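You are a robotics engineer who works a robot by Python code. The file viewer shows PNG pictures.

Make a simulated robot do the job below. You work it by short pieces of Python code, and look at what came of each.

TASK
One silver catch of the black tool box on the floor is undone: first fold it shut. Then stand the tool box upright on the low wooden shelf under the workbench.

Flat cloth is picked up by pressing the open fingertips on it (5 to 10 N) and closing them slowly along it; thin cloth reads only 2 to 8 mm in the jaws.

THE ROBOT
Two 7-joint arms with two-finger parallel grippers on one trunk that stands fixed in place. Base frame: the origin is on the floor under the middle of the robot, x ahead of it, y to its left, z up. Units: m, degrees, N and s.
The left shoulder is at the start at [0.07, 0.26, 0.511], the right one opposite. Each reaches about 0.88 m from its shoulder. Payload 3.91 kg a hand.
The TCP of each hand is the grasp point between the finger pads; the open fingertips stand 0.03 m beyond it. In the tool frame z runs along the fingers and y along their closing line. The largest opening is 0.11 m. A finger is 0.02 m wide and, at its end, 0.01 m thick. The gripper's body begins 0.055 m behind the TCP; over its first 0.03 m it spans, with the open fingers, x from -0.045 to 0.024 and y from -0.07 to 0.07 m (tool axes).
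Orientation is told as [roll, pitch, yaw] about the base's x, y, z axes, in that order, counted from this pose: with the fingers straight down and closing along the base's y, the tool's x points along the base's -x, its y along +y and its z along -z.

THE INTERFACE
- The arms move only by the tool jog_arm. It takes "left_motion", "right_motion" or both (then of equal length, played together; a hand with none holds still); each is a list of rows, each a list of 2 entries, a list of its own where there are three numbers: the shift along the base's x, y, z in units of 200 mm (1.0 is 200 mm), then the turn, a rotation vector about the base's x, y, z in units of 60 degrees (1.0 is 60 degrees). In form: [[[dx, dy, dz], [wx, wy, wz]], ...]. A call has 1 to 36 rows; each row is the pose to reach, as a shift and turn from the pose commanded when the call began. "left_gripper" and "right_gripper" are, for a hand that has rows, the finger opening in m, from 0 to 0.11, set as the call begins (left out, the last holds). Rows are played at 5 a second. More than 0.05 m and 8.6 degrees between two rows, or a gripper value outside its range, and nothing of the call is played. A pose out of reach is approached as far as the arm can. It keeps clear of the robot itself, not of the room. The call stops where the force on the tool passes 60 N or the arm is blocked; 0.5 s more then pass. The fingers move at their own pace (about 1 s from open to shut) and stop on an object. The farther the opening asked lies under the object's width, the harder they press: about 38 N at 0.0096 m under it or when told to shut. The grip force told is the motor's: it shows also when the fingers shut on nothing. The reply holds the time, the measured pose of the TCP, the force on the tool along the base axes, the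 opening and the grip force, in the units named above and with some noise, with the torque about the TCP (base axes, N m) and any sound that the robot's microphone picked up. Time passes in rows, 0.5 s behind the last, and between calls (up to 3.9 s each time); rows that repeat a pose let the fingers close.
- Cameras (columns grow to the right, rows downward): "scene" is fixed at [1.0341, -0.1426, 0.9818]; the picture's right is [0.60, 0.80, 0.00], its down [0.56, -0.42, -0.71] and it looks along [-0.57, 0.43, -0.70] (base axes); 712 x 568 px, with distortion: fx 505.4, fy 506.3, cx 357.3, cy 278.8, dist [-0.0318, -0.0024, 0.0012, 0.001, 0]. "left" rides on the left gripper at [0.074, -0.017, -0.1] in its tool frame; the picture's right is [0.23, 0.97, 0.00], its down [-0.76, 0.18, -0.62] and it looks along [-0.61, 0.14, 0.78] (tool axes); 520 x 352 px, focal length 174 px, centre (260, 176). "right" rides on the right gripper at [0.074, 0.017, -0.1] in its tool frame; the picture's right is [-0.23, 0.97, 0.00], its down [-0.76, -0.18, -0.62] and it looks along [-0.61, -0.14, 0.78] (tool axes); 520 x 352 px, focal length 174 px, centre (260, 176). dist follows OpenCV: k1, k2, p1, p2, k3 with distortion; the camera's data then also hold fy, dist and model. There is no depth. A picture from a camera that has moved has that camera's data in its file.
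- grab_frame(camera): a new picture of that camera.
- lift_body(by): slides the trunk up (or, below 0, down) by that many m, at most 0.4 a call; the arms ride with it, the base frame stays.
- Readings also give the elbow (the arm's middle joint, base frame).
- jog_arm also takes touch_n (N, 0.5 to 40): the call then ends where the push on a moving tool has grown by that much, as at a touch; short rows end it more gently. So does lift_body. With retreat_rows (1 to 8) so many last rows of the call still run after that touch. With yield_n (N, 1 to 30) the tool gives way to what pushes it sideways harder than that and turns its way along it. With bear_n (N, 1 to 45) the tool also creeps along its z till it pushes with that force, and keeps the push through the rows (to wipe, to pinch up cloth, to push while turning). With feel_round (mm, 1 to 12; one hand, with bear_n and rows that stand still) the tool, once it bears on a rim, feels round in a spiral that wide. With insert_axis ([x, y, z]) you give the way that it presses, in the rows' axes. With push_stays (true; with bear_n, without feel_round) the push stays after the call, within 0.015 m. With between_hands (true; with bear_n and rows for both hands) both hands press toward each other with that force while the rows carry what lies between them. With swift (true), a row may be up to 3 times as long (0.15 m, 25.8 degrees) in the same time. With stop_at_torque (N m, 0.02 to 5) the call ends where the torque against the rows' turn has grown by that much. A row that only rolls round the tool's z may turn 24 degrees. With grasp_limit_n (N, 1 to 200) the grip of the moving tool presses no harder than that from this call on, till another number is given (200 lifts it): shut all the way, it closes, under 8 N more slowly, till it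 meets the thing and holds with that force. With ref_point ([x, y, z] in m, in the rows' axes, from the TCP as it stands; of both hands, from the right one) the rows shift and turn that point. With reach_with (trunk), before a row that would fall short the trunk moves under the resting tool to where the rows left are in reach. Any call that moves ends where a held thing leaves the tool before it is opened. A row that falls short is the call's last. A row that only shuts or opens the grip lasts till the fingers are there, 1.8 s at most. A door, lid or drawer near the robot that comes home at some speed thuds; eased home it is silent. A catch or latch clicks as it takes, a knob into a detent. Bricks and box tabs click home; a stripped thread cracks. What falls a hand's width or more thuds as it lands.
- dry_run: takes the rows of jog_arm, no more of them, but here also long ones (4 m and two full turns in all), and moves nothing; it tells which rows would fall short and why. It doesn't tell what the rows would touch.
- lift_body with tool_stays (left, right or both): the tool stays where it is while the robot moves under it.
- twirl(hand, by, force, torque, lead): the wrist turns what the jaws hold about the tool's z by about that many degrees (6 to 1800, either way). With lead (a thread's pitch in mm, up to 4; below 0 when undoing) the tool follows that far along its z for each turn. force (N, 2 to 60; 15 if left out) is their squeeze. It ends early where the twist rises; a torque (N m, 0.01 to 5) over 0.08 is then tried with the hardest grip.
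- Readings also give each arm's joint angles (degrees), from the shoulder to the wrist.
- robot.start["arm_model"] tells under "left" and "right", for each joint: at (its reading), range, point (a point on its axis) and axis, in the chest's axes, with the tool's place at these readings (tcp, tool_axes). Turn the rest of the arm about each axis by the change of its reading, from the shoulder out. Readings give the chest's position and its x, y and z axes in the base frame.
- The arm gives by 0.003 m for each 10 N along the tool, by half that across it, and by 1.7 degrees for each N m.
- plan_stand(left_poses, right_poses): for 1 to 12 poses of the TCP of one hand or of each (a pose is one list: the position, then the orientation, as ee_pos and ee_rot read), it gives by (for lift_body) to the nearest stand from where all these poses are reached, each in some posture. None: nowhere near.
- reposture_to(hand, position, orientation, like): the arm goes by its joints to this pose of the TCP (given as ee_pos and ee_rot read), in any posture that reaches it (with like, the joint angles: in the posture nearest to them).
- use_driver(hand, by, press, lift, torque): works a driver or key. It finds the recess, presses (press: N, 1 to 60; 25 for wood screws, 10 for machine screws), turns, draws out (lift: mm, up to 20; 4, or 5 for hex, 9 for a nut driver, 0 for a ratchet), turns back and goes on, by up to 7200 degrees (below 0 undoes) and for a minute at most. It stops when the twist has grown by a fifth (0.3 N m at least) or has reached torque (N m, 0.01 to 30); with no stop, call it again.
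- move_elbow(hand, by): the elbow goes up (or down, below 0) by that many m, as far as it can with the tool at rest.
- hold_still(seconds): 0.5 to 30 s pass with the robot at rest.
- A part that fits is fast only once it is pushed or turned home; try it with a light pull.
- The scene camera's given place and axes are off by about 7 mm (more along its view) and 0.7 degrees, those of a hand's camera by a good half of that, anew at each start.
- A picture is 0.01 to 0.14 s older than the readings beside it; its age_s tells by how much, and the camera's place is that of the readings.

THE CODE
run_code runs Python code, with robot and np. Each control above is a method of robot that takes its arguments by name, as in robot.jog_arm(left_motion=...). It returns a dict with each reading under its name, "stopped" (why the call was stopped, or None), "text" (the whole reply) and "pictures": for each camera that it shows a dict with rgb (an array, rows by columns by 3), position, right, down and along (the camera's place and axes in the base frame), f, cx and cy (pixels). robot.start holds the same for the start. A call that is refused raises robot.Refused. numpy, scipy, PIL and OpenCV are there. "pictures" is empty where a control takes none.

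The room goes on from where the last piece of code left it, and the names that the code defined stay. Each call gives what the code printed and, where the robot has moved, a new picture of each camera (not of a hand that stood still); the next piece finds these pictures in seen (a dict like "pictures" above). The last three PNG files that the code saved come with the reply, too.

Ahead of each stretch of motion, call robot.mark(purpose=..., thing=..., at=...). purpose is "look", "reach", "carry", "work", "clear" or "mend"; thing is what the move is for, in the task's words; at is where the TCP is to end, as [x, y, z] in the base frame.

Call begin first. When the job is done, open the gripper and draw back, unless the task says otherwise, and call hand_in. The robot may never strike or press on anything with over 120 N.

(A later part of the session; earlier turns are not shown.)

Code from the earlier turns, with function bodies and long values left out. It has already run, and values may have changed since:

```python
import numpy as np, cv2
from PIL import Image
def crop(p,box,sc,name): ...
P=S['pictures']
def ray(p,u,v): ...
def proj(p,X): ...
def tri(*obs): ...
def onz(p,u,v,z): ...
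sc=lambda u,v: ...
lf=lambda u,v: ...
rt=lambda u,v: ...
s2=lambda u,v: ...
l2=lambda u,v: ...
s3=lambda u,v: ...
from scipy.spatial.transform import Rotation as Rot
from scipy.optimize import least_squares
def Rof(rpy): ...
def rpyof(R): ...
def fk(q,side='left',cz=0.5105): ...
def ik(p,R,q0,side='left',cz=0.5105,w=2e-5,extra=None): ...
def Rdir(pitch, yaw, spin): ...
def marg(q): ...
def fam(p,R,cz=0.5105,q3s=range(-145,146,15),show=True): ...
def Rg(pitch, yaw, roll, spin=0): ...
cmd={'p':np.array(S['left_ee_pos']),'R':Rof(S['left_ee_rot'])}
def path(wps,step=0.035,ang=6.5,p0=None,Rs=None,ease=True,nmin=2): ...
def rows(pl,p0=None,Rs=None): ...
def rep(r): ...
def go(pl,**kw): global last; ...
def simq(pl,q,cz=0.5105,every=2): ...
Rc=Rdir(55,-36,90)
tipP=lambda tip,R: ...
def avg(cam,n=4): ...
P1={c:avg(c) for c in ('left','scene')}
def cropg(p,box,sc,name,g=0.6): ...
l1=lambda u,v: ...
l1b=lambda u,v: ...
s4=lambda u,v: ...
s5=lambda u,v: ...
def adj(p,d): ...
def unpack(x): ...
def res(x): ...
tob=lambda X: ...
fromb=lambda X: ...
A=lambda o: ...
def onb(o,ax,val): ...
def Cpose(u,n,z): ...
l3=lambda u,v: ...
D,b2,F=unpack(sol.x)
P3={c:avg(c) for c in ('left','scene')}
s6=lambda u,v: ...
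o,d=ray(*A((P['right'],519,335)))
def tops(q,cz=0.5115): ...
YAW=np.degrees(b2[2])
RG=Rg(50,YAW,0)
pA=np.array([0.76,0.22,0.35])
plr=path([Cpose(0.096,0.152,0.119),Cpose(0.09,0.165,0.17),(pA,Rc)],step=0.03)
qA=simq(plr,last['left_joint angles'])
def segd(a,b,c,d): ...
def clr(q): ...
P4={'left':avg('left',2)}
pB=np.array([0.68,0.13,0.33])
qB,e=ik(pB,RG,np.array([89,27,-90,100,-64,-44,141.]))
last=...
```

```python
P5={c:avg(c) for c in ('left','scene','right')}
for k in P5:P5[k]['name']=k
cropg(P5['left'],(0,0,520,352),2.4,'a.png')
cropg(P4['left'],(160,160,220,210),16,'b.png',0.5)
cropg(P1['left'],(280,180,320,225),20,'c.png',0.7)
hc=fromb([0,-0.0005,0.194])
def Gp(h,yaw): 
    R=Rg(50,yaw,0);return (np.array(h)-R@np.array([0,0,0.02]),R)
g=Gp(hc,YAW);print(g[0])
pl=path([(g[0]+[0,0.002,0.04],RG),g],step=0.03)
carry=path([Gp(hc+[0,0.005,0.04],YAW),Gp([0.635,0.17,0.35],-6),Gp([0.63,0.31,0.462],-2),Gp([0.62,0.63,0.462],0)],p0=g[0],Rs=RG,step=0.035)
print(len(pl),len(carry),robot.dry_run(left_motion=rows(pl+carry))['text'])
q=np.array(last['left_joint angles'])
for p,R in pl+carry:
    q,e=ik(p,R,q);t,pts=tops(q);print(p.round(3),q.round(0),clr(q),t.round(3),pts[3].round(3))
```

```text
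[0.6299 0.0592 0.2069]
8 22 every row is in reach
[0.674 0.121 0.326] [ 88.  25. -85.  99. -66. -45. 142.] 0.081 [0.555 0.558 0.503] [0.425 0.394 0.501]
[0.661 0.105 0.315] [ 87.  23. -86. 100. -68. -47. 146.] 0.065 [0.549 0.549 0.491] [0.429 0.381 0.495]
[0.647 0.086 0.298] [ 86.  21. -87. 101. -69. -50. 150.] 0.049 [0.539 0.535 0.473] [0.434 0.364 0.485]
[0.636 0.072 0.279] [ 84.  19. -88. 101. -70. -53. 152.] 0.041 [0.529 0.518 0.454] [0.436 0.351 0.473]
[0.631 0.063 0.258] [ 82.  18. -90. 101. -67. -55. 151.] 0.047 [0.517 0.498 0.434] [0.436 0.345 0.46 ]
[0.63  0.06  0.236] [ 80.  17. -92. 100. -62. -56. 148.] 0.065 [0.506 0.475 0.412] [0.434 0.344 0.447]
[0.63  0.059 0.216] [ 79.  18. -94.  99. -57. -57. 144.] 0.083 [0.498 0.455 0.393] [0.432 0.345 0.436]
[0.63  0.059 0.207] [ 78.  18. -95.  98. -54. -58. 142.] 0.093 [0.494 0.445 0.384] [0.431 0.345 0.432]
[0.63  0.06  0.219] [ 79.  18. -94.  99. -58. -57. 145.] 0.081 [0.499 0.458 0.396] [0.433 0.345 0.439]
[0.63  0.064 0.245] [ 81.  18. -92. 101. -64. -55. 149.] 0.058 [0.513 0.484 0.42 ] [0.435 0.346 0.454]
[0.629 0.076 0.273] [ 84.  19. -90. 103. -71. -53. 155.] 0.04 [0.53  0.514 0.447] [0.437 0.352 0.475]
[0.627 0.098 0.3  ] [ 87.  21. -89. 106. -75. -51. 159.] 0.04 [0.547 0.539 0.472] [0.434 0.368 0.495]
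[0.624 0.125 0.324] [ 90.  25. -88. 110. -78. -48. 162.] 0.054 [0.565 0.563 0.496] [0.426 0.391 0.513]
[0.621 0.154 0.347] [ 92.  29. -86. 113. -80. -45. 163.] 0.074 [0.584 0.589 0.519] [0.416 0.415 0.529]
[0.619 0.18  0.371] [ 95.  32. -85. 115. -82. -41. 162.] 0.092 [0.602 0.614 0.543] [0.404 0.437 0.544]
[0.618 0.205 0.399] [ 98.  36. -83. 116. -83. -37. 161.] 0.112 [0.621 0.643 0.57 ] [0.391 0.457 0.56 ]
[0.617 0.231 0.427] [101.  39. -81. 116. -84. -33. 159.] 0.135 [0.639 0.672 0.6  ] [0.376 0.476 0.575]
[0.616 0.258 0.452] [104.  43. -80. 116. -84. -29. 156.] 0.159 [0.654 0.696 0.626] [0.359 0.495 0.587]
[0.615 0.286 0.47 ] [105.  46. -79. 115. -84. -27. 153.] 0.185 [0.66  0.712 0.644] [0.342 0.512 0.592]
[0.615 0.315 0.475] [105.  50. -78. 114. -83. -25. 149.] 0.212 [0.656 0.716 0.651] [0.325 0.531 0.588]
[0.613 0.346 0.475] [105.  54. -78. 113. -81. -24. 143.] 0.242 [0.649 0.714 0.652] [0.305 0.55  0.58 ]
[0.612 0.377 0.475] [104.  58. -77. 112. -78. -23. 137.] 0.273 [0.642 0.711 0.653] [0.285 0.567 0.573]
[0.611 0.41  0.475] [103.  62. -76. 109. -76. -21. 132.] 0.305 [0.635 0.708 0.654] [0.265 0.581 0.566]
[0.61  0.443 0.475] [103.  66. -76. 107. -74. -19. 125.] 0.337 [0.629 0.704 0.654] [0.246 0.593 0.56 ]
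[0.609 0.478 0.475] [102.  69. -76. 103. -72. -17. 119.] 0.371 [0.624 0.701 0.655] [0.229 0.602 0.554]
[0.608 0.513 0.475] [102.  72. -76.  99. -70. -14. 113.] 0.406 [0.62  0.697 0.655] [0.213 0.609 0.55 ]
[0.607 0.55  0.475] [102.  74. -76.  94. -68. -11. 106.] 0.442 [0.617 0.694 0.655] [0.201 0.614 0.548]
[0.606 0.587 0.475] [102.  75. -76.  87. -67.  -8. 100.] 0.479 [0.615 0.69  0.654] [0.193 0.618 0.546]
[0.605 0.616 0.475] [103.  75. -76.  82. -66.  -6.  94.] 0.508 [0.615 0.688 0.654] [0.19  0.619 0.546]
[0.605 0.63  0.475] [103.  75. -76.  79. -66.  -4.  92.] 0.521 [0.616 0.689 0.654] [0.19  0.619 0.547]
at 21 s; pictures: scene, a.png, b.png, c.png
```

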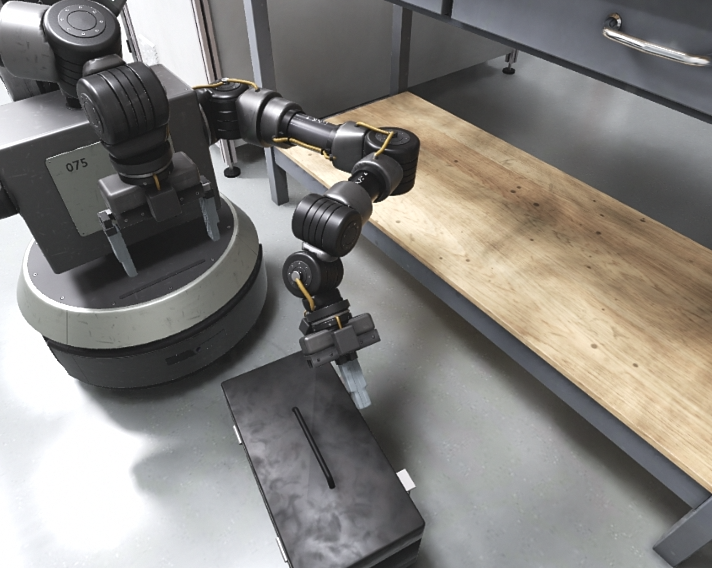

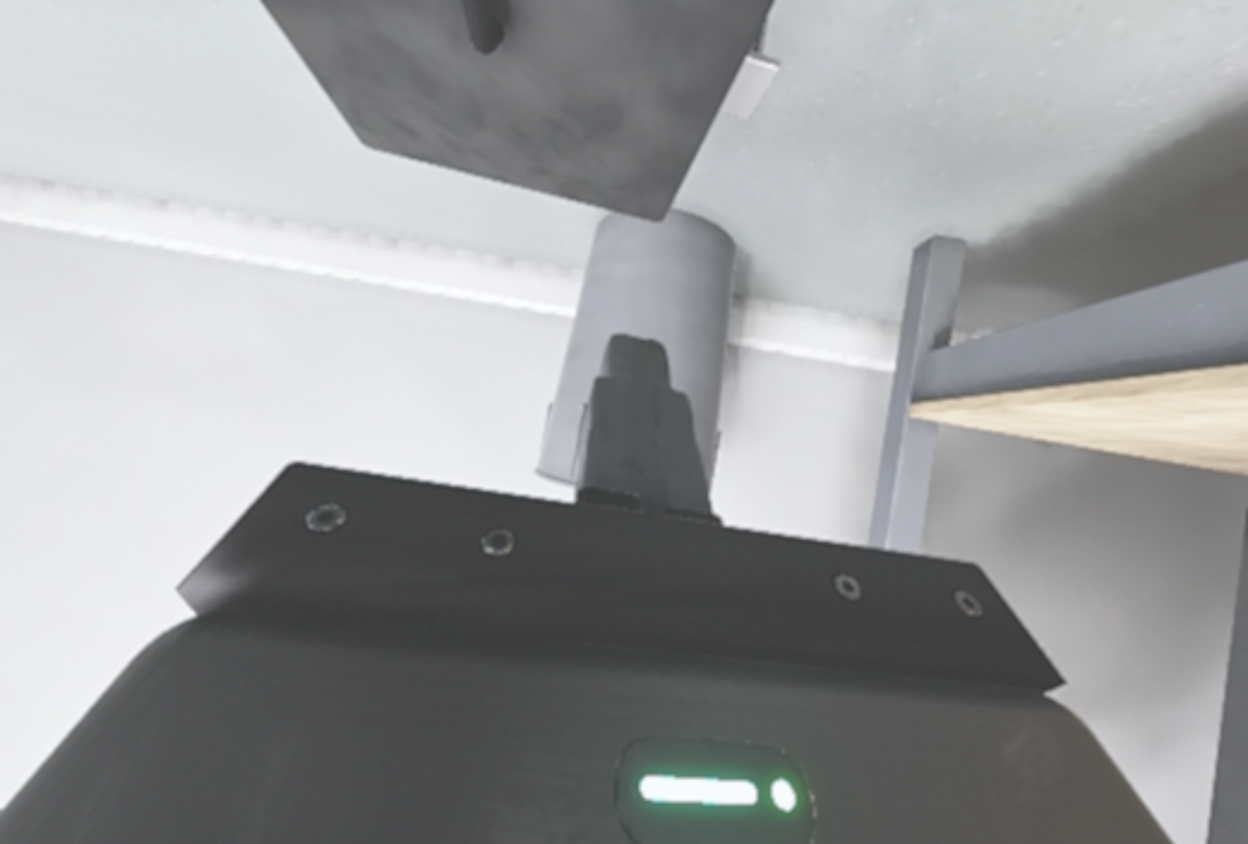

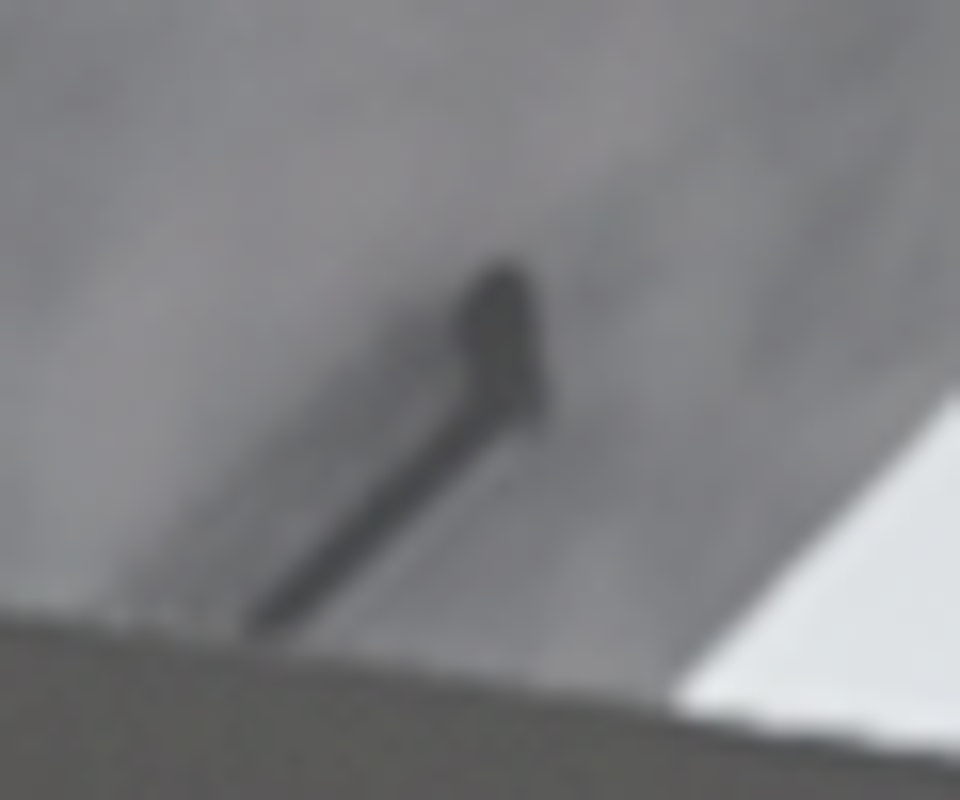

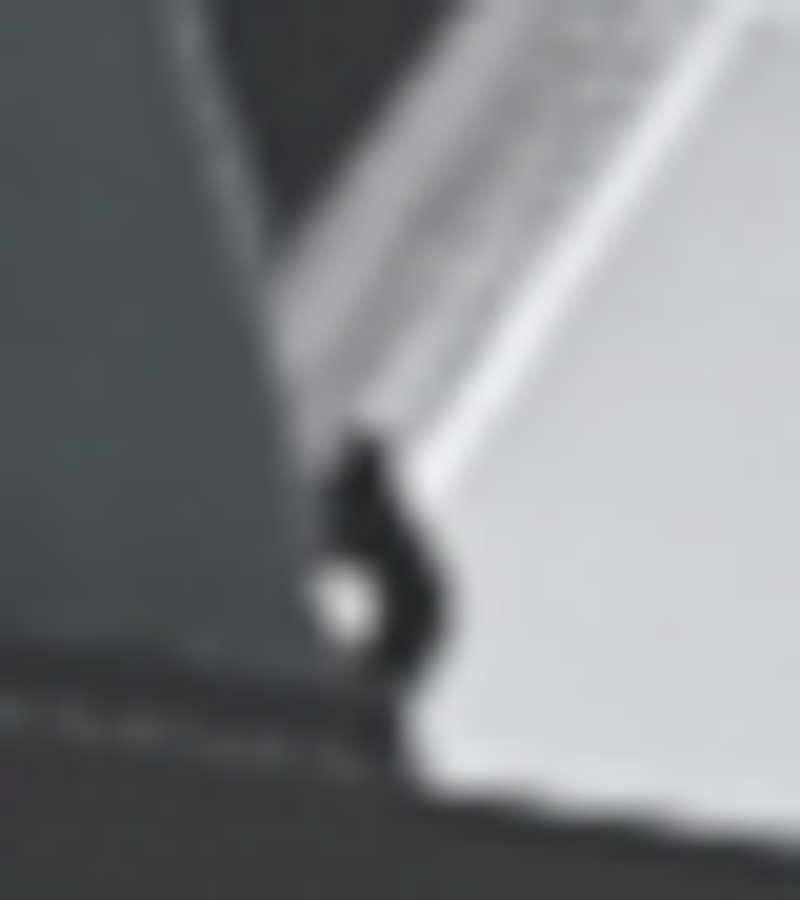

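```python
l7=lambda u,v:(P1['left'],280+u/20-.5,180+v/20-.5)
l8=lambda u,v:(P4['left'],160+u/16-.5,160+v/16-.5)
l4=lambda u,v:(P4['left'],u/2.4-.5,v/2.4-.5)
l5=lambda u,v:(P5['left'],u/2.4-.5,v/2.4-.5)
for n,o in dict(top=l7(432,675),under=l7(362,645),foot=l7(355,420),under4=l8(350,510),top4=l8(450,560),foot4=l8(490,290)).items(): print(n,onb(o,1,0.0))
print('far left',tob(tri(A(l4(530,233)),A(l5(662,223)),A(s6(527,868)),A((P3['left'],367,143)))[0]))
print('far right',tob(tri(A(l4(572,397)),A(l5(363,146)))[0]))
print('shelf corner',tri(A(l5(908,408)),A((P['right'],417,226))))
pl=path([(g[0]+[0.012,0.018,0.075],RG),(g[0]+[0,0.0,0.03],RG)],step=0.03)
robot.mark(purpose='reach',thing='tool box handle',at=g[0].tolist())
r=go(pl,left_gripper=0.05)
P6={c:avg(c) for c in ('left','scene')}
for k in P6:P6[k]['name']=k
cropg(P6['left'],(130,20,400,230),4.5,'a.png')
cropg(P6['scene'],(220,300,440,540),4,'b.png',0.8)
```

```text
top [0.0669 0.     0.1958]
under [0.0656 0.     0.1891]
foot [0.0845 0.     0.1772]
under4 [0.051  0.     0.1862]
top4 [0.0536 0.     0.2003]
foot4 [0.0799 0.     0.1774]
far left [0.1976 0.1006 0.1786]
far right [ 0.1979 -0.1032  0.1761]
shelf corner (array([1.1132, 0.4859, 0.2346]), [0.008, 0.008])
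clock: 23.1
left_ee_pos: [0.6294, 0.0596, 0.2378]
left_ee_rot: [-0.2, -50.0, -9.6]
left_wrist_force: [-0.1, -0.3, 1.3]
left_moment: [0.01, -0.03, 0.01]
left_finger_gap: 0.0498
left_finger_force: 0.1
left_joint angles: [79.3, 17.4, -90.6, 99.8, -63.1, -56.8, 147.4]
left_elbow: [0.4343, 0.3458, 0.4406]
left joints allow a turn about the tool's z of: [350.0, -190.0]
trunk travel left (down, up): [-0.021, 0.919]
chest position: [0.0003, 0.0, 0.5109]
aim [0.6299 0.0592 0.2369] [ -0.     -50.      -9.6373]
at 23 s; pictures: scene, left, a.png, b.png
```

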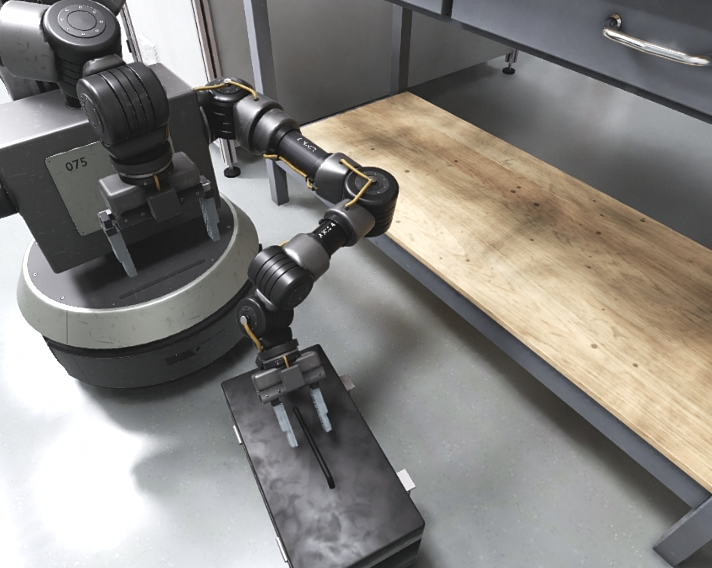

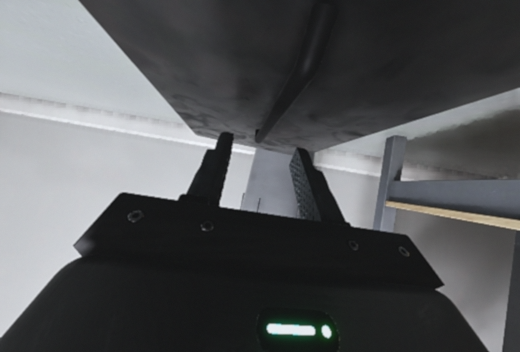

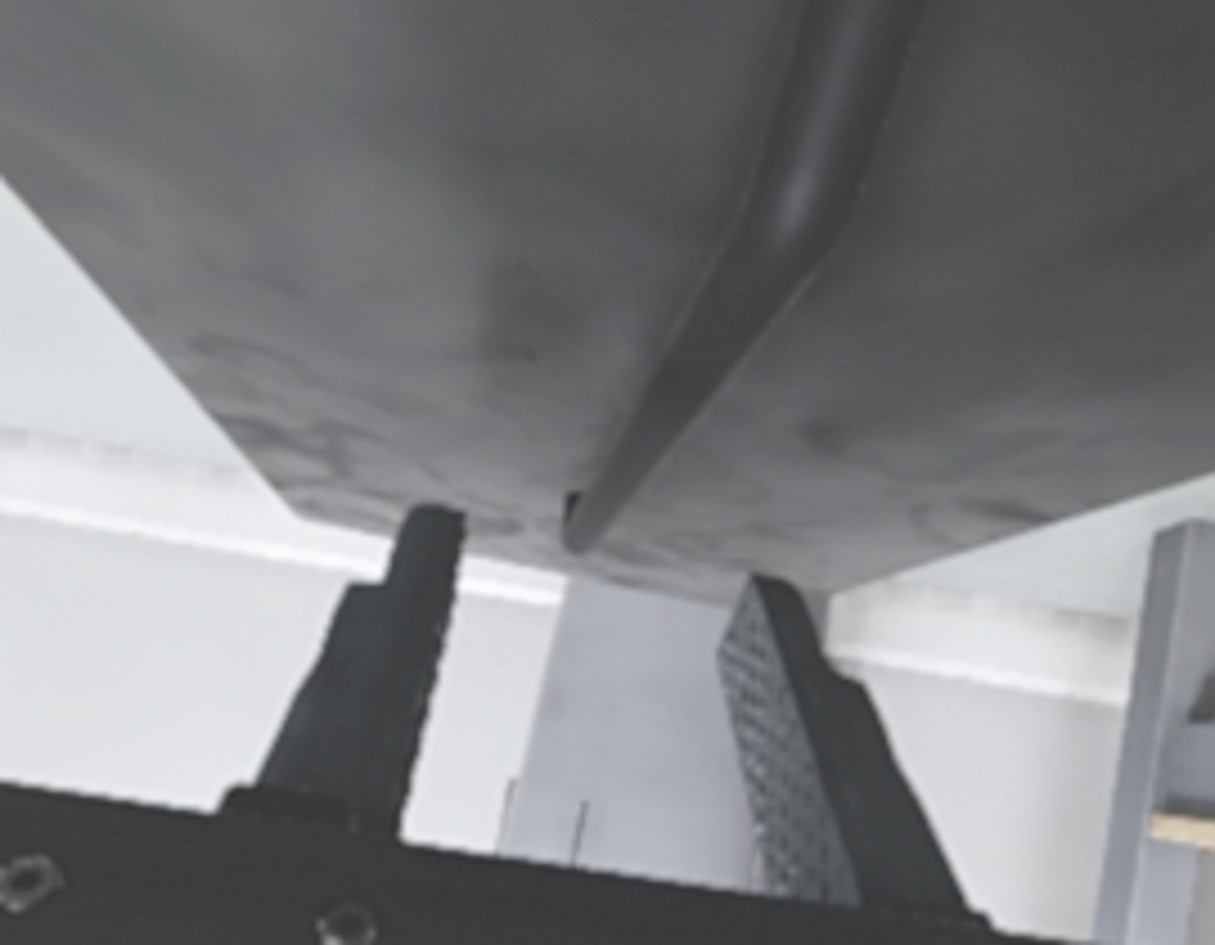

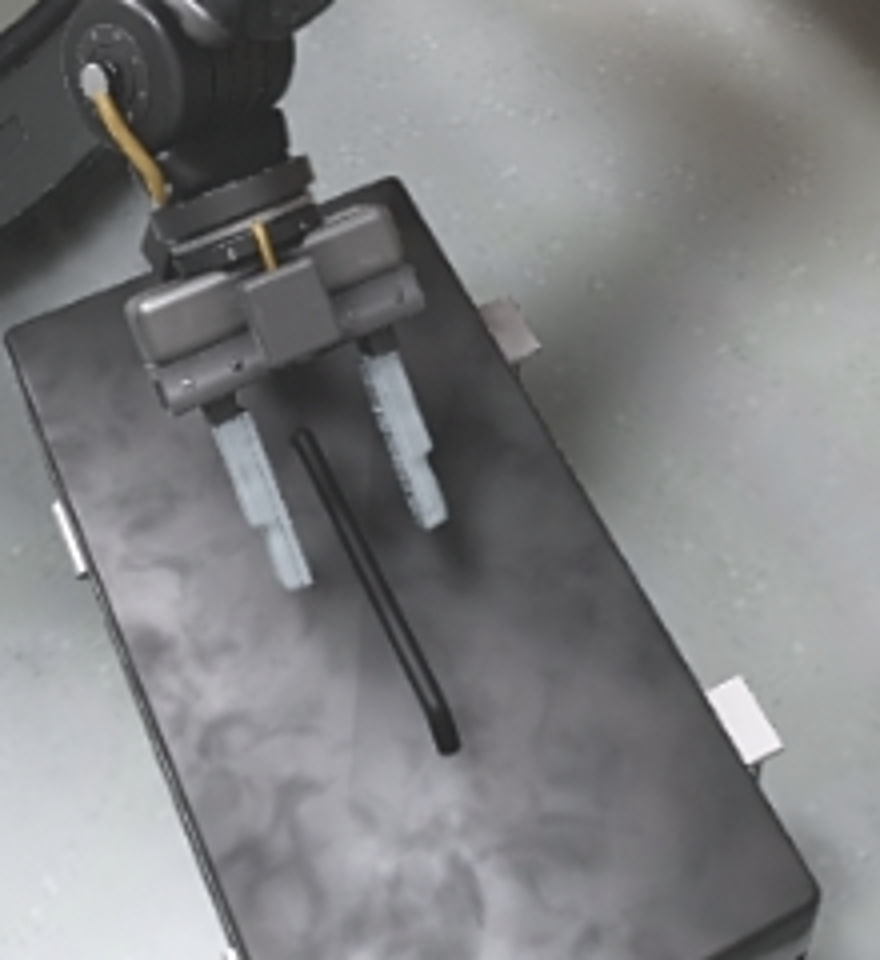

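```python
l9=lambda u,v:(P6['left'],130+u/4.5-.5,20+v/4.5-.5)
hb=[onb(l9(*uv),2,0.193) for uv in [(783,245),(680,400),(582,535)]];print(hb)
print('TCP',tob(last['left_ee_pos']))
for o in [(P6['left'],386,201),(P6['left'],519,224),l5(910,403),l5(1247,364)]:
    oo,d=ray(*A(o));print('board lower front edge',oo+d*(0.477-oo[1])/d[1])
for o in [(P6['left'],519,233),l5(1247,474),l5(912,416)]:
    oo,d=ray(*A(o));print('board top far edge',oo+d*(1.105-oo[0])/d[0])
nb=float(np.interp(0,[x[0] for x in hb],[x[1] for x in hb]));print(nb)
if abs(nb)<0.004:
    hc=fromb([0.0005,(nb-0.0005)/2,0.1933]);g=Gp(hc,YAW)
    robot.mark(purpose='reach',thing='tool box handle',at=g[0].tolist())
    r=go(path([g],step=0.009),left_gripper=0.035,touch_n=6)
    if r['stopped'] is None:
        r=go([g],left_gripper=0.0)
```

```text
[array([-0.0634,  0.0016,  0.193 ]), array([-0.0251,  0.0016,  0.193 ]), array([ 0.0644, -0.0002,  0.193 ])]
TCP [-0.0159 -0.0002  0.2378]
board lower front edge [1.1048 0.477  0.2318]
board lower front edge [0.7992 0.477  0.2374]
board lower front edge [1.1114 0.477  0.2279]
board lower front edge [0.8104 0.477  0.2315]
board top far edge [1.105  0.9179 0.2604]
board top far edge [1.105  0.8987 0.2467]
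board top far edge [1.105  0.4779 0.2453]
0.0011088862002105056
clock: 25.0
left_ee_pos: [0.6299, 0.0613, 0.207]
left_ee_rot: [-0.2, -50.0, -9.5]
left_wrist_force: [0.3, 0.1, 1.3]
left_moment: [0.01, -0.01, 0.0]
left_finger_gap: 0.035
left_finger_force: 0.1
left_joint angles: [76.7, 18.3, -93.4, 98.1, -54.1, -58.2, 140.5]
left_elbow: [0.4274, 0.3472, 0.4244]
left joints allow a turn about the tool's z of: [350.0, -170.0]
trunk travel left (down, up): [-0.021, 0.919]
chest position: [0.0003, 0.0, 0.5109]
aim [0.6305 0.0599 0.2062] [  0.     -50.      -9.6373]
clock: 25.7
left_ee_pos: [0.6292, 0.0605, 0.205]
left_ee_rot: [-0.1, -50.0, -9.6]
left_wrist_force: [-3.1, 1.2, 0.8]
left_mean force: [-0.62, 0.58, 1.13]
left_moment: [0.03, -0.04, 0.02]
left_finger_gap: 0.0095
left_finger_force: 37.6
left_joint angles: [76.6, 18.2, -93.3, 98.1, -54.3, -58.3, 140.7]
left_elbow: [0.4314, 0.3495, 0.4253]
left joints allow a turn about the tool's z of: [350.0, -170.0]
trunk travel left (down, up): [-0.021, 0.919]
chest position: [0.0002, 0.0, 0.5109]
aim [0.6305 0.0599 0.2062] [  0.     -50.      -9.6373]
at 26 s; pictures: scene, left
```

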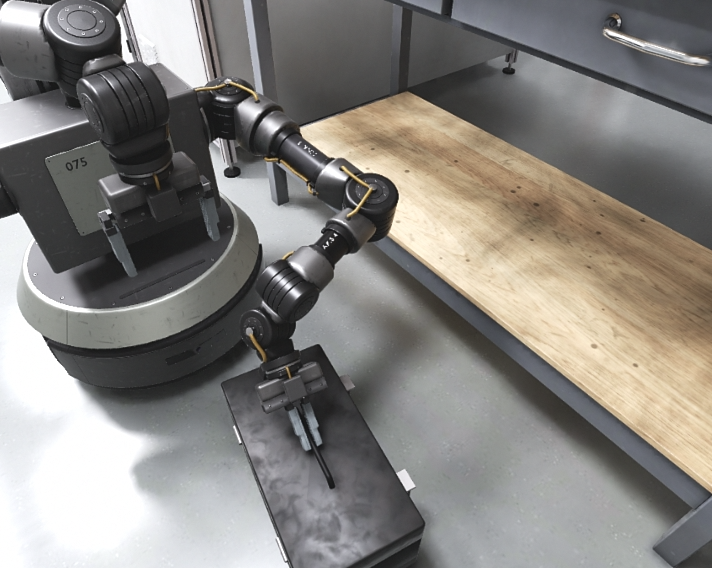

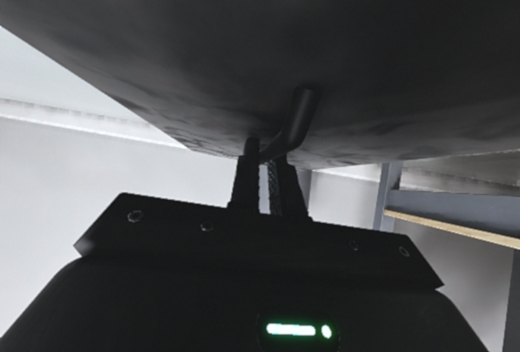

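```python
P7={c:avg(c,3) for c in ('left','scene')}
for k in P7:P7[k]['name']=k
robot.mark(purpose='carry',thing='tool box',at=Gp([0.64,0.63,0.44],0)[0].tolist())
r=go(path([(g[0]+[0,0.002,0.032],RG)],step=0.009))
P8={c:avg(c,1) for c in ('left','scene','right')}
for k in P8:P8[k]['name']=k
Image.fromarray((255*(np.vstack([P7['left']['rgb'],P8['left']['rgb']])/255.)**0.6).astype(np.uint8)).resize((1040,1408),Image.BICUBIC).save('a.png')
```

```text
clock: 27.4
left_ee_pos: [0.6316, 0.0629, 0.2379]
left_ee_rot: [-0.3, -49.5, -9.3]
left_wrist_force: [-0.7, -1.0, -16.5]
left_moment: [-0.1, 0.11, -0.04]
left_finger_gap: 0.0094
left_finger_force: 37.4
left_joint angles: [79.4, 17.9, -89.8, 99.6, -63.4, -55.9, 146.8]
left_elbow: [0.4323, 0.345, 0.444]
left joints allow a turn about the tool's z of: [350.0, -190.0]
trunk travel left (down, up): [-0.021, 0.919]
chest position: [0.0003, 0.001, 0.5091]
aim [0.6305 0.0619 0.2382] [ -0.     -50.      -9.6373]
at 27 s; pictures: scene, left, a.png
```

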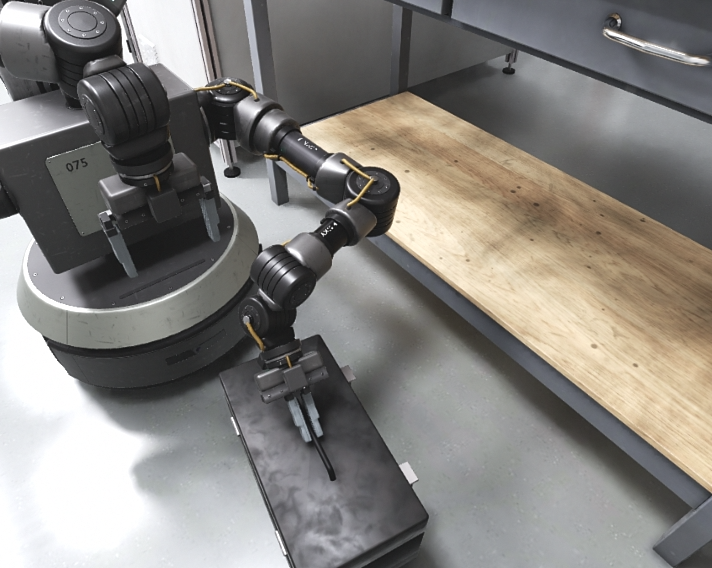

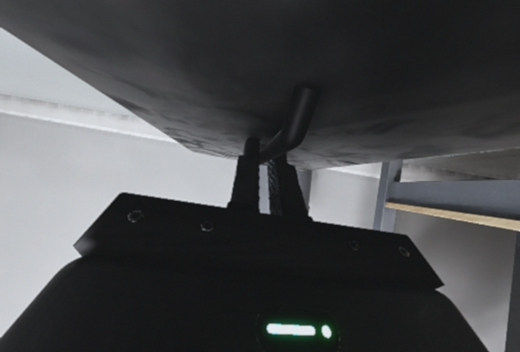

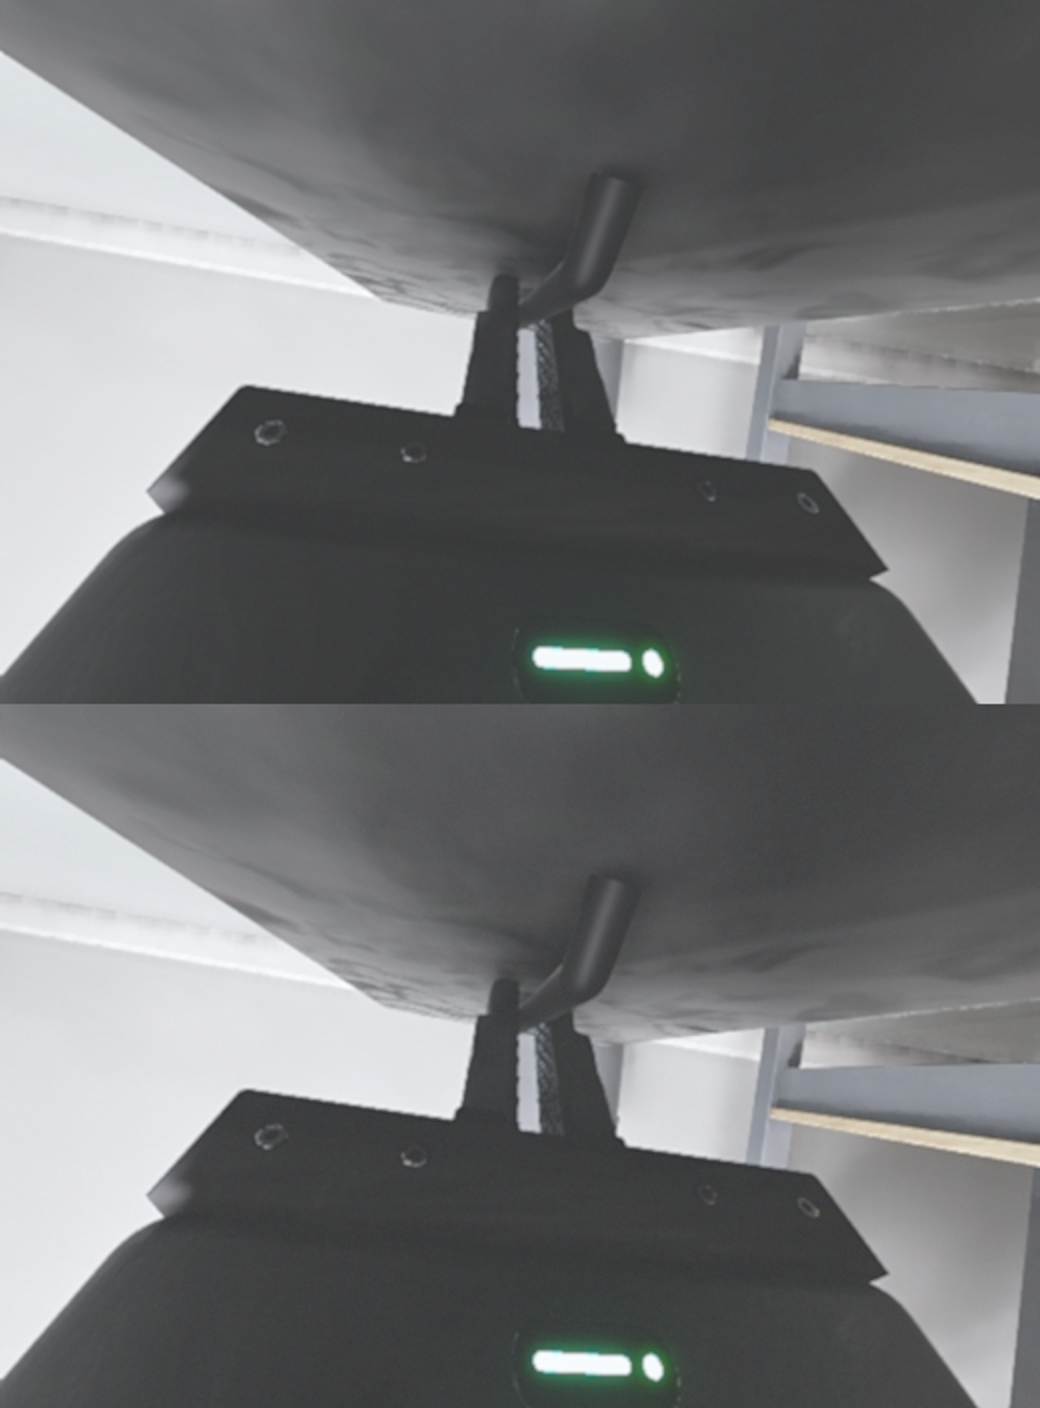

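```python
for o in [(P8['left'],386,206.3),(P8['left'],519,231),(P7['left'],386,214.5),(P7['left'],519,248.5)]:
    oo,d=ray(*A(o));print('board top edge',oo+d*(0.477-oo[1])/d[1],oo[2])
ZH=0.460
c1=path([Gp([0.655,0.15,0.34],-8),Gp([0.665,0.25,0.44],-6.5),Gp([0.665,0.315,ZH],-5.5)],step=0.028)
c2=path([Gp([0.655,0.5,ZH],-3),Gp([0.635,0.635,ZH-0.003],0)],p0=c1[-1][0],Rs=c1[-1][1],step=0.025)
t=robot.dry_run(left_motion=rows(c1+c2))['text'];print(t,len(c1),len(c2))
q=np.array(last['left_joint angles'])
for p,R in (c1+c2):
    q,e=ik(p,R,q);tp,pts=tops(q);print(p.round(3),q.round(0),clr(q),tp.round(3),pts[3].round(3))
if t.startswith('every row'):
    r=go(c1)
    P9={c:avg(c,1) for c in ('left','scene','right')}
    for k in P9:P9[k]['name']=k
    cropg(P9['right'],(0,0,520,352),2.4,'a.png',0.8)
```

```text
board top edge [1.0993 0.477  0.2475] 0.2467242080180433
board top edge [0.7984 0.477  0.2494] 0.2467242080180433
board top edge [1.0944 0.477  0.2473] 0.21435998309941875
board top edge [0.7952 0.477  0.247 ] 0.21435998309941875
every row is in reach 15 15
[0.631 0.067 0.246] [ 80.  18. -89. 101. -65. -56. 148.] 0.062 [0.506 0.485 0.422] [0.433 0.351 0.447]
[0.632 0.079 0.262] [ 82.  20. -88. 102. -68. -55. 150.] 0.057 [0.516 0.502 0.438] [0.432 0.36  0.459]
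[0.634 0.095 0.284] [ 84.  22. -87. 104. -71. -52. 152.] 0.056 [0.529 0.523 0.459] [0.431 0.372 0.474]
[0.636 0.112 0.305] [ 86.  24. -86. 106. -73. -50. 153.] 0.06 [0.543 0.543 0.48 ] [0.427 0.386 0.489]
[0.637 0.129 0.326] [ 88.  26. -85. 107. -75. -47. 154.] 0.067 [0.557 0.562 0.5  ] [0.423 0.4   0.503]
[0.639 0.146 0.346] [ 90.  29. -83. 108. -76. -45. 154.] 0.076 [0.572 0.584 0.521] [0.417 0.414 0.516]
[0.641 0.164 0.367] [ 92.  31. -82. 109. -77. -42. 153.] 0.087 [0.586 0.606 0.541] [0.41  0.428 0.528]
[0.644 0.182 0.388] [ 94.  33. -81. 109. -78. -39. 152.] 0.1 [0.601 0.628 0.563] [0.402 0.441 0.541]
[0.646 0.2   0.41 ] [ 96.  35. -79. 109. -79. -36. 150.] 0.116 [0.614 0.65  0.585] [0.394 0.454 0.552]
[0.648 0.219 0.429] [ 98.  38. -78. 108. -79. -33. 148.] 0.134 [0.625 0.669 0.605] [0.384 0.467 0.561]
[0.65  0.239 0.446] [ 99.  40. -77. 108. -80. -31. 145.] 0.153 [0.633 0.685 0.622] [0.374 0.48  0.568]
[0.65  0.261 0.457] [100.  43. -76. 107. -79. -29. 143.] 0.174 [0.638 0.695 0.634] [0.363 0.494 0.571]
[0.65  0.286 0.466] [100.  46. -75. 106. -79. -27. 139.] 0.197 [0.639 0.703 0.644] [0.35  0.51  0.571]
[0.65  0.307 0.471] [101.  48. -75. 106. -78. -26. 137.] 0.216 [0.639 0.706 0.649] [0.339 0.521 0.571]
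[0.65  0.316 0.473] [101.  49. -74. 105. -78. -25. 135.] 0.226 [0.638 0.707 0.651] [0.334 0.527 0.57 ]
[0.65  0.325 0.473] [100.  50. -74. 105. -77. -25. 134.] 0.234 [0.637 0.707 0.651] [0.329 0.531 0.568]
[0.649 0.343 0.473] [100.  52. -74. 104. -76. -24. 131.] 0.251 [0.634 0.705 0.652] [0.319 0.541 0.565]
[0.649 0.368 0.473] [100.  55. -73. 103. -75. -22. 128.] 0.274 [0.63  0.703 0.652] [0.306 0.553 0.561]
[0.648 0.392 0.473] [ 99.  58. -73. 102. -74. -21. 124.] 0.297 [0.627 0.701 0.652] [0.293 0.564 0.558]
[0.646 0.416 0.473] [ 99.  60. -73. 100. -72. -20. 121.] 0.32 [0.624 0.699 0.652] [0.28  0.573 0.555]
[0.644 0.44  0.473] [ 99.  62. -73.  98. -71. -18. 117.] 0.343 [0.621 0.697 0.653] [0.268 0.581 0.552]
[0.643 0.464 0.473] [ 99.  64. -72.  96. -70. -16. 113.] 0.367 [0.619 0.695 0.653] [0.257 0.588 0.55 ]
[0.641 0.489 0.473] [ 99.  66. -72.  94. -69. -15. 110.] 0.39 [0.617 0.693 0.653] [0.247 0.594 0.548]
[0.639 0.513 0.473] [ 99.  68. -72.  91. -68. -13. 106.] 0.412 [0.615 0.691 0.653] [0.237 0.599 0.546]
[0.636 0.537 0.473] [ 99.  69. -72.  88. -67. -11. 103.] 0.435 [0.614 0.689 0.652] [0.229 0.603 0.545]
[0.633 0.561 0.472] [ 99.  70. -72.  86. -67. -10. 100.] 0.457 [0.613 0.687 0.652] [0.221 0.607 0.544]
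[0.629 0.585 0.471] [ 99.  72. -73.  82. -66.  -8.  96.] 0.48 [0.613 0.685 0.651] [0.215 0.61  0.544]
[0.625 0.609 0.471] [ 99.  72. -73.  79. -66.  -7.  93.] 0.502 [0.612 0.685 0.65 ] [0.209 0.612 0.543]
[0.621 0.627 0.47 ] [ 99.  73. -73.  76. -66.  -5.  90.] 0.519 [0.613 0.685 0.65 ] [0.206 0.613 0.543]
[0.62  0.635 0.47 ] [100.  73. -73.  75. -66.  -5.  89.] 0.527 [0.613 0.685 0.649] [0.205 0.614 0.544]
clock: 30.9
left_ee_pos: [0.649, 0.3166, 0.4693]
left_ee_rot: [0.0, -50.0, -5.5]
left_wrist_force: [0.5, 0.2, -17.0]
left_moment: [-0.03, 0.27, 0.0]
left_finger_gap: 0.0094
left_finger_force: 37.8
left_joint angles: [109.5, 50.0, -88.6, 106.7, -70.0, -22.1, 137.7]
left_elbow: [0.3204, 0.5322, 0.6001]
left joints allow a turn about the tool's z of: [320.0, -30.0]
trunk travel left (down, up): [-0.021, 0.919]
chest position: [0.0003, 0.0014, 0.5089]
aim [0.6497 0.3165 0.4729] [  0.  -50.   -5.5]
at 31 s; pictures: scene, left, a.png
```

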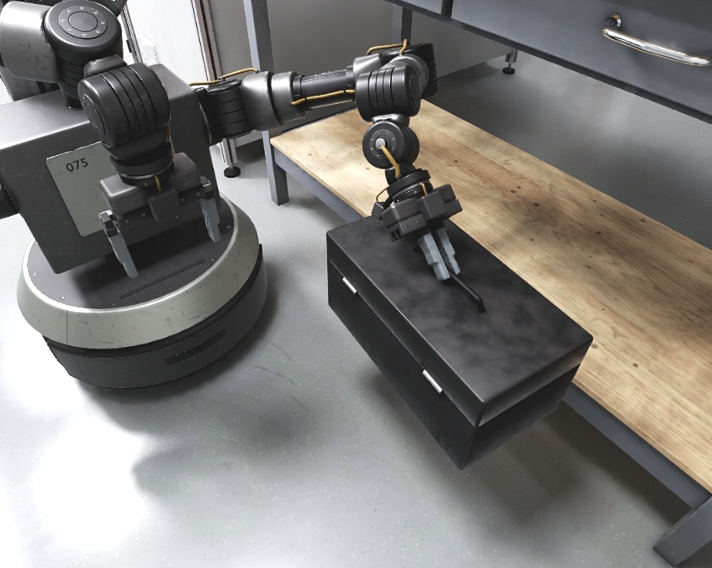

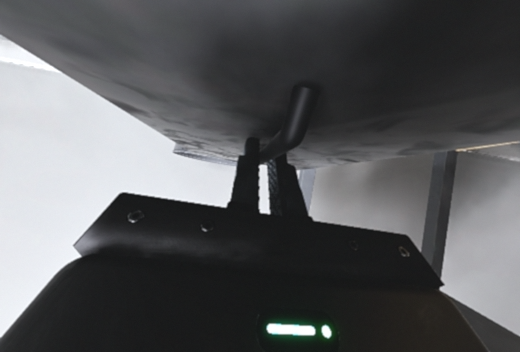

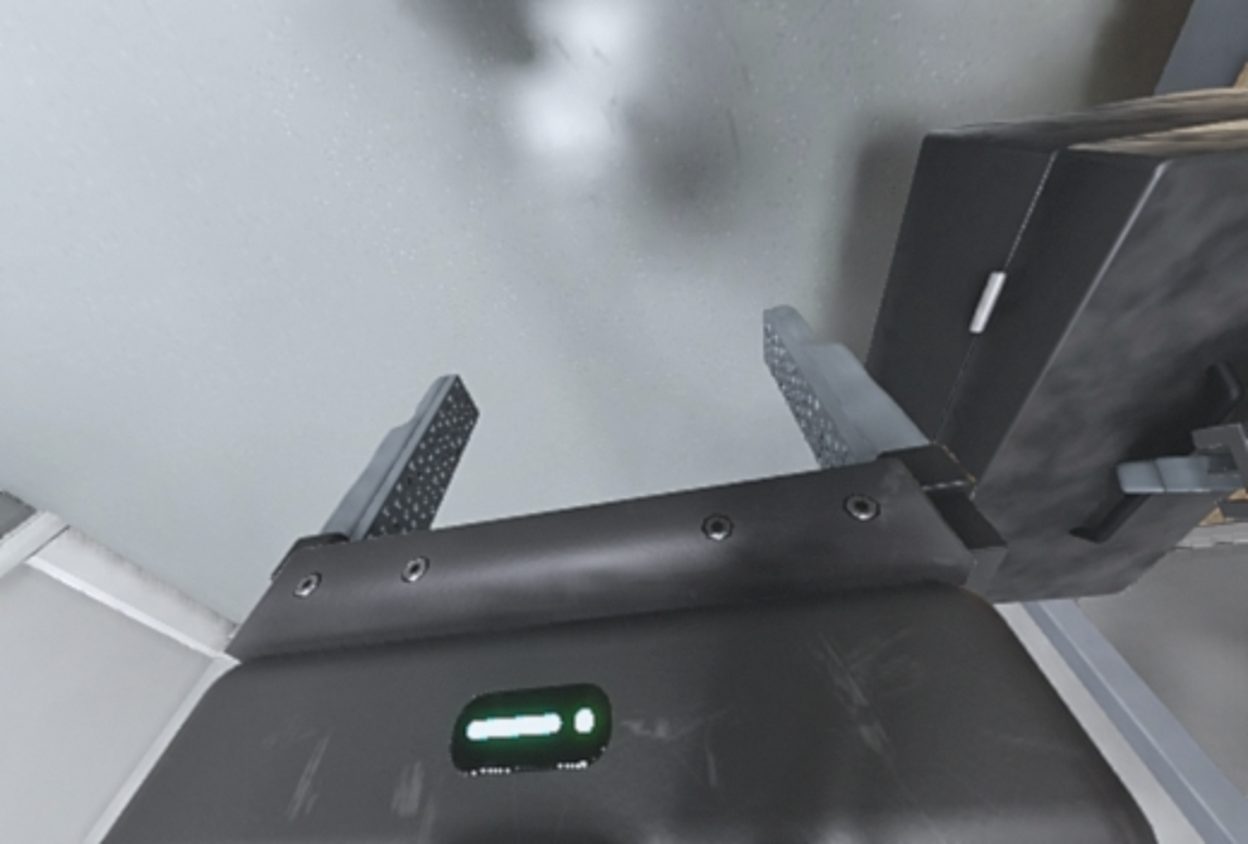

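```python
cropg(P9['left'],(380,220,520,352),7,'a.png',0.5)
for uv in [(446,290),(519,323)]:
    oo,d=ray(*A((P9['left'],*uv)));print('apron',[oo+d*(x-oo[0])/d[0] for x in (1.105,1.15)])
obs=[((-1,-1,1),(P9['scene'],327,230.5)),((-1,-1,0),(P9['scene'],328.5,303)),((1,-1,1),(P9['scene'],484,402)),((1,-1,0),(P9['scene'],461,470)),((1,1,1),(P9['scene'],593,336)),
     ((-1,-1,0),(P9['right'],924/2.4-.5,135/2.4-.5)),((-1,-1,1),(P9['right'],1163/2.4-.5,160/2.4-.5))]
dims=np.array([b2[3]/2,b2[4]/2,b2[5]])
def fitbox(obs,x0):
    f=lambda x:np.ravel([proj(A(o)[0],x[:3]+Rot.from_euler('xyz',x[3:],degrees=True).apply(np.array(s)*dims))[0]-np.array(o[1:]) for s,o in obs])
    s=least_squares(f,x0);print(s.x,s.fun.round(1));return s.x
x=fitbox(obs,[.665,.315,.263,0,0,-5.5])
print([(x[:3]+Rot.from_euler('xyz',x[3:],degrees=True).apply(np.array(s)*dims)) for s in [(1,1,0),(-1,1,0),(1,-1,0),(-1,-1,0)]])
print(tops(last['left_joint angles'],0.509))
print(robot.dry_run(left_motion=rows(c2))['text'])
```

```text
apron [array([1.105 , 1.0352, 0.735 ]), array([1.15  , 1.0918, 0.755 ])]
apron [array([1.105 , 1.3195, 0.8106]), array([1.15  , 1.3982, 0.8365])]
[ 0.6672  0.3078  0.2637 -1.7442 -0.5079 -5.583 ] [-0.9  0.7 -0.5  0.7  0.1 -0.2 -0.2  0.   0.7  0.3  0.8 -0.2  0.2 -0. ]
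[array([0.8736, 0.3903, 0.2624]), array([0.4807, 0.4287, 0.2589]), array([0.8537, 0.187 , 0.2686]), array([0.4608, 0.2254, 0.2651])]
(array([0.6652, 0.7059, 0.6476]), array([[0.0699, 0.1877, 0.5091],
       [0.0699, 0.2601, 0.5091],
       [0.1387, 0.3471, 0.5335],
       [0.3213, 0.53  , 0.5991],
       [0.4639, 0.3532, 0.6555],
       [0.503 , 0.3299, 0.5927],
       [0.5449, 0.326 , 0.5574]]))
every row is in reach
at 31 s; pictures: scene, a.png
```

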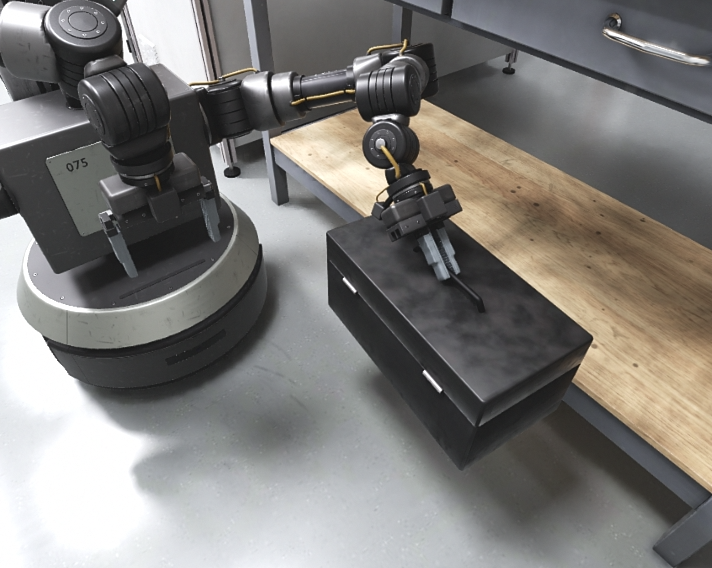

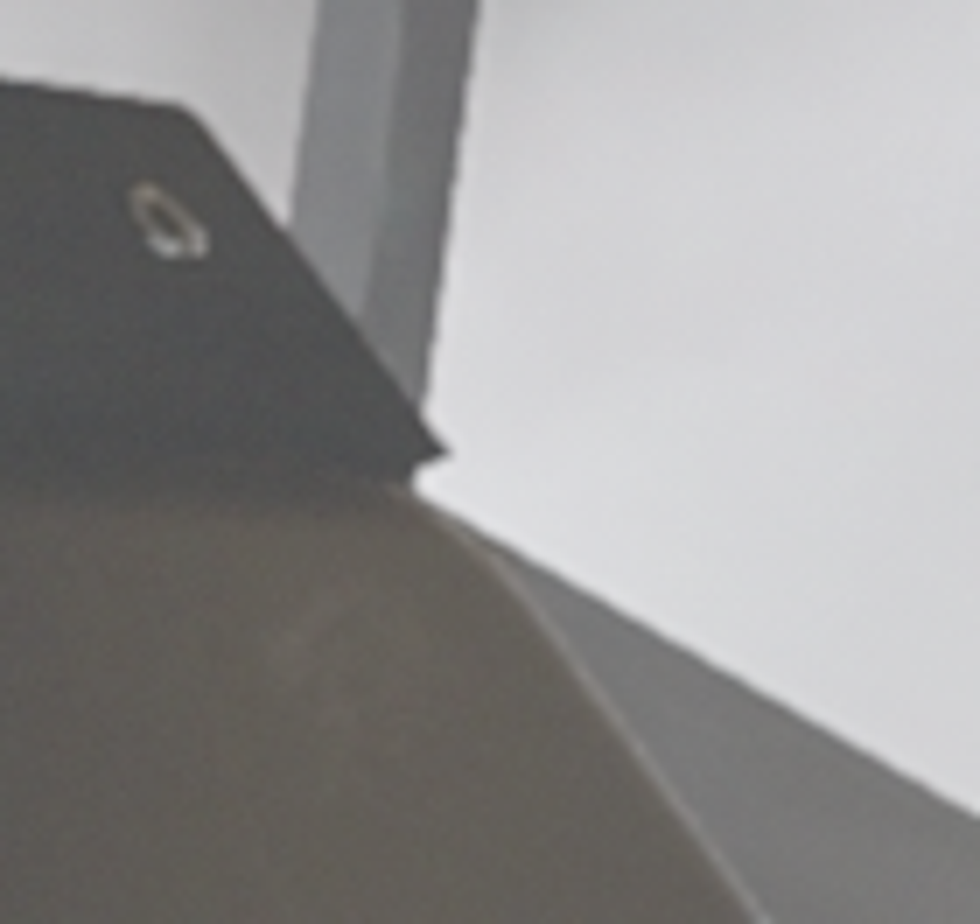

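```python
c2=path([Gp([0.664,0.36,ZH+0.004],-5),Gp([0.655,0.5,ZH+0.003],-3),Gp([0.64,0.635,ZH-0.003],0)],step=0.024)
end=Gp([0.64,0.637,0.438],0)
robot.mark(purpose='carry',thing='tool box',at=end[0].tolist())
r=go(c2)
if r['stopped'] is None and r['left_wrist_force'][2]<-13:
    r=go(path([end],step=0.003),touch_n=14)
```

```text
clock: 34.8
left_ee_pos: [0.6239, 0.6361, 0.4657]
left_ee_rot: [-0.3, -50.0, 0.7]
left_wrist_force: [0.4, 0.8, -17.0]
left_moment: [-0.04, 0.31, 0.0]
left_finger_gap: 0.0094
left_finger_force: 38.3
left_joint angles: [109.6, 73.2, -88.6, 75.5, -60.9, -1.8, 92.1]
left_elbow: [0.2007, 0.6155, 0.5585]
left joints allow a turn about the tool's z of: [270.0, -80.0]
trunk travel left (down, up): [-0.021, 0.919]
chest position: [0.002, 0.0012, 0.5105]
aim [0.6247 0.635  0.4699] [  0. -50.   0.]
clock: 36.9
left_ee_pos: [0.6241, 0.6375, 0.4523]
left_ee_rot: [0.0, -50.1, 0.0]
left_wrist_force: [3.3, 1.3, -4.0]
left_moment: [-0.03, 0.5, -0.05]
left_finger_gap: 0.0094
left_finger_force: 37.9
left_joint angles: [107.4, 73.9, -88.7, 75.9, -58.5, -1.4, 91.5]
left_elbow: [0.1982, 0.617, 0.5513]
left joints allow a turn about the tool's z of: [270.0, -80.0]
trunk travel left (down, up): [-0.021, 0.919]
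chest position: [0.0008, 0.0014, 0.5105]
aim [0.6247 0.637  0.4509] [  0. -50.   0.]
at 37 s; pictures: scene, left
```

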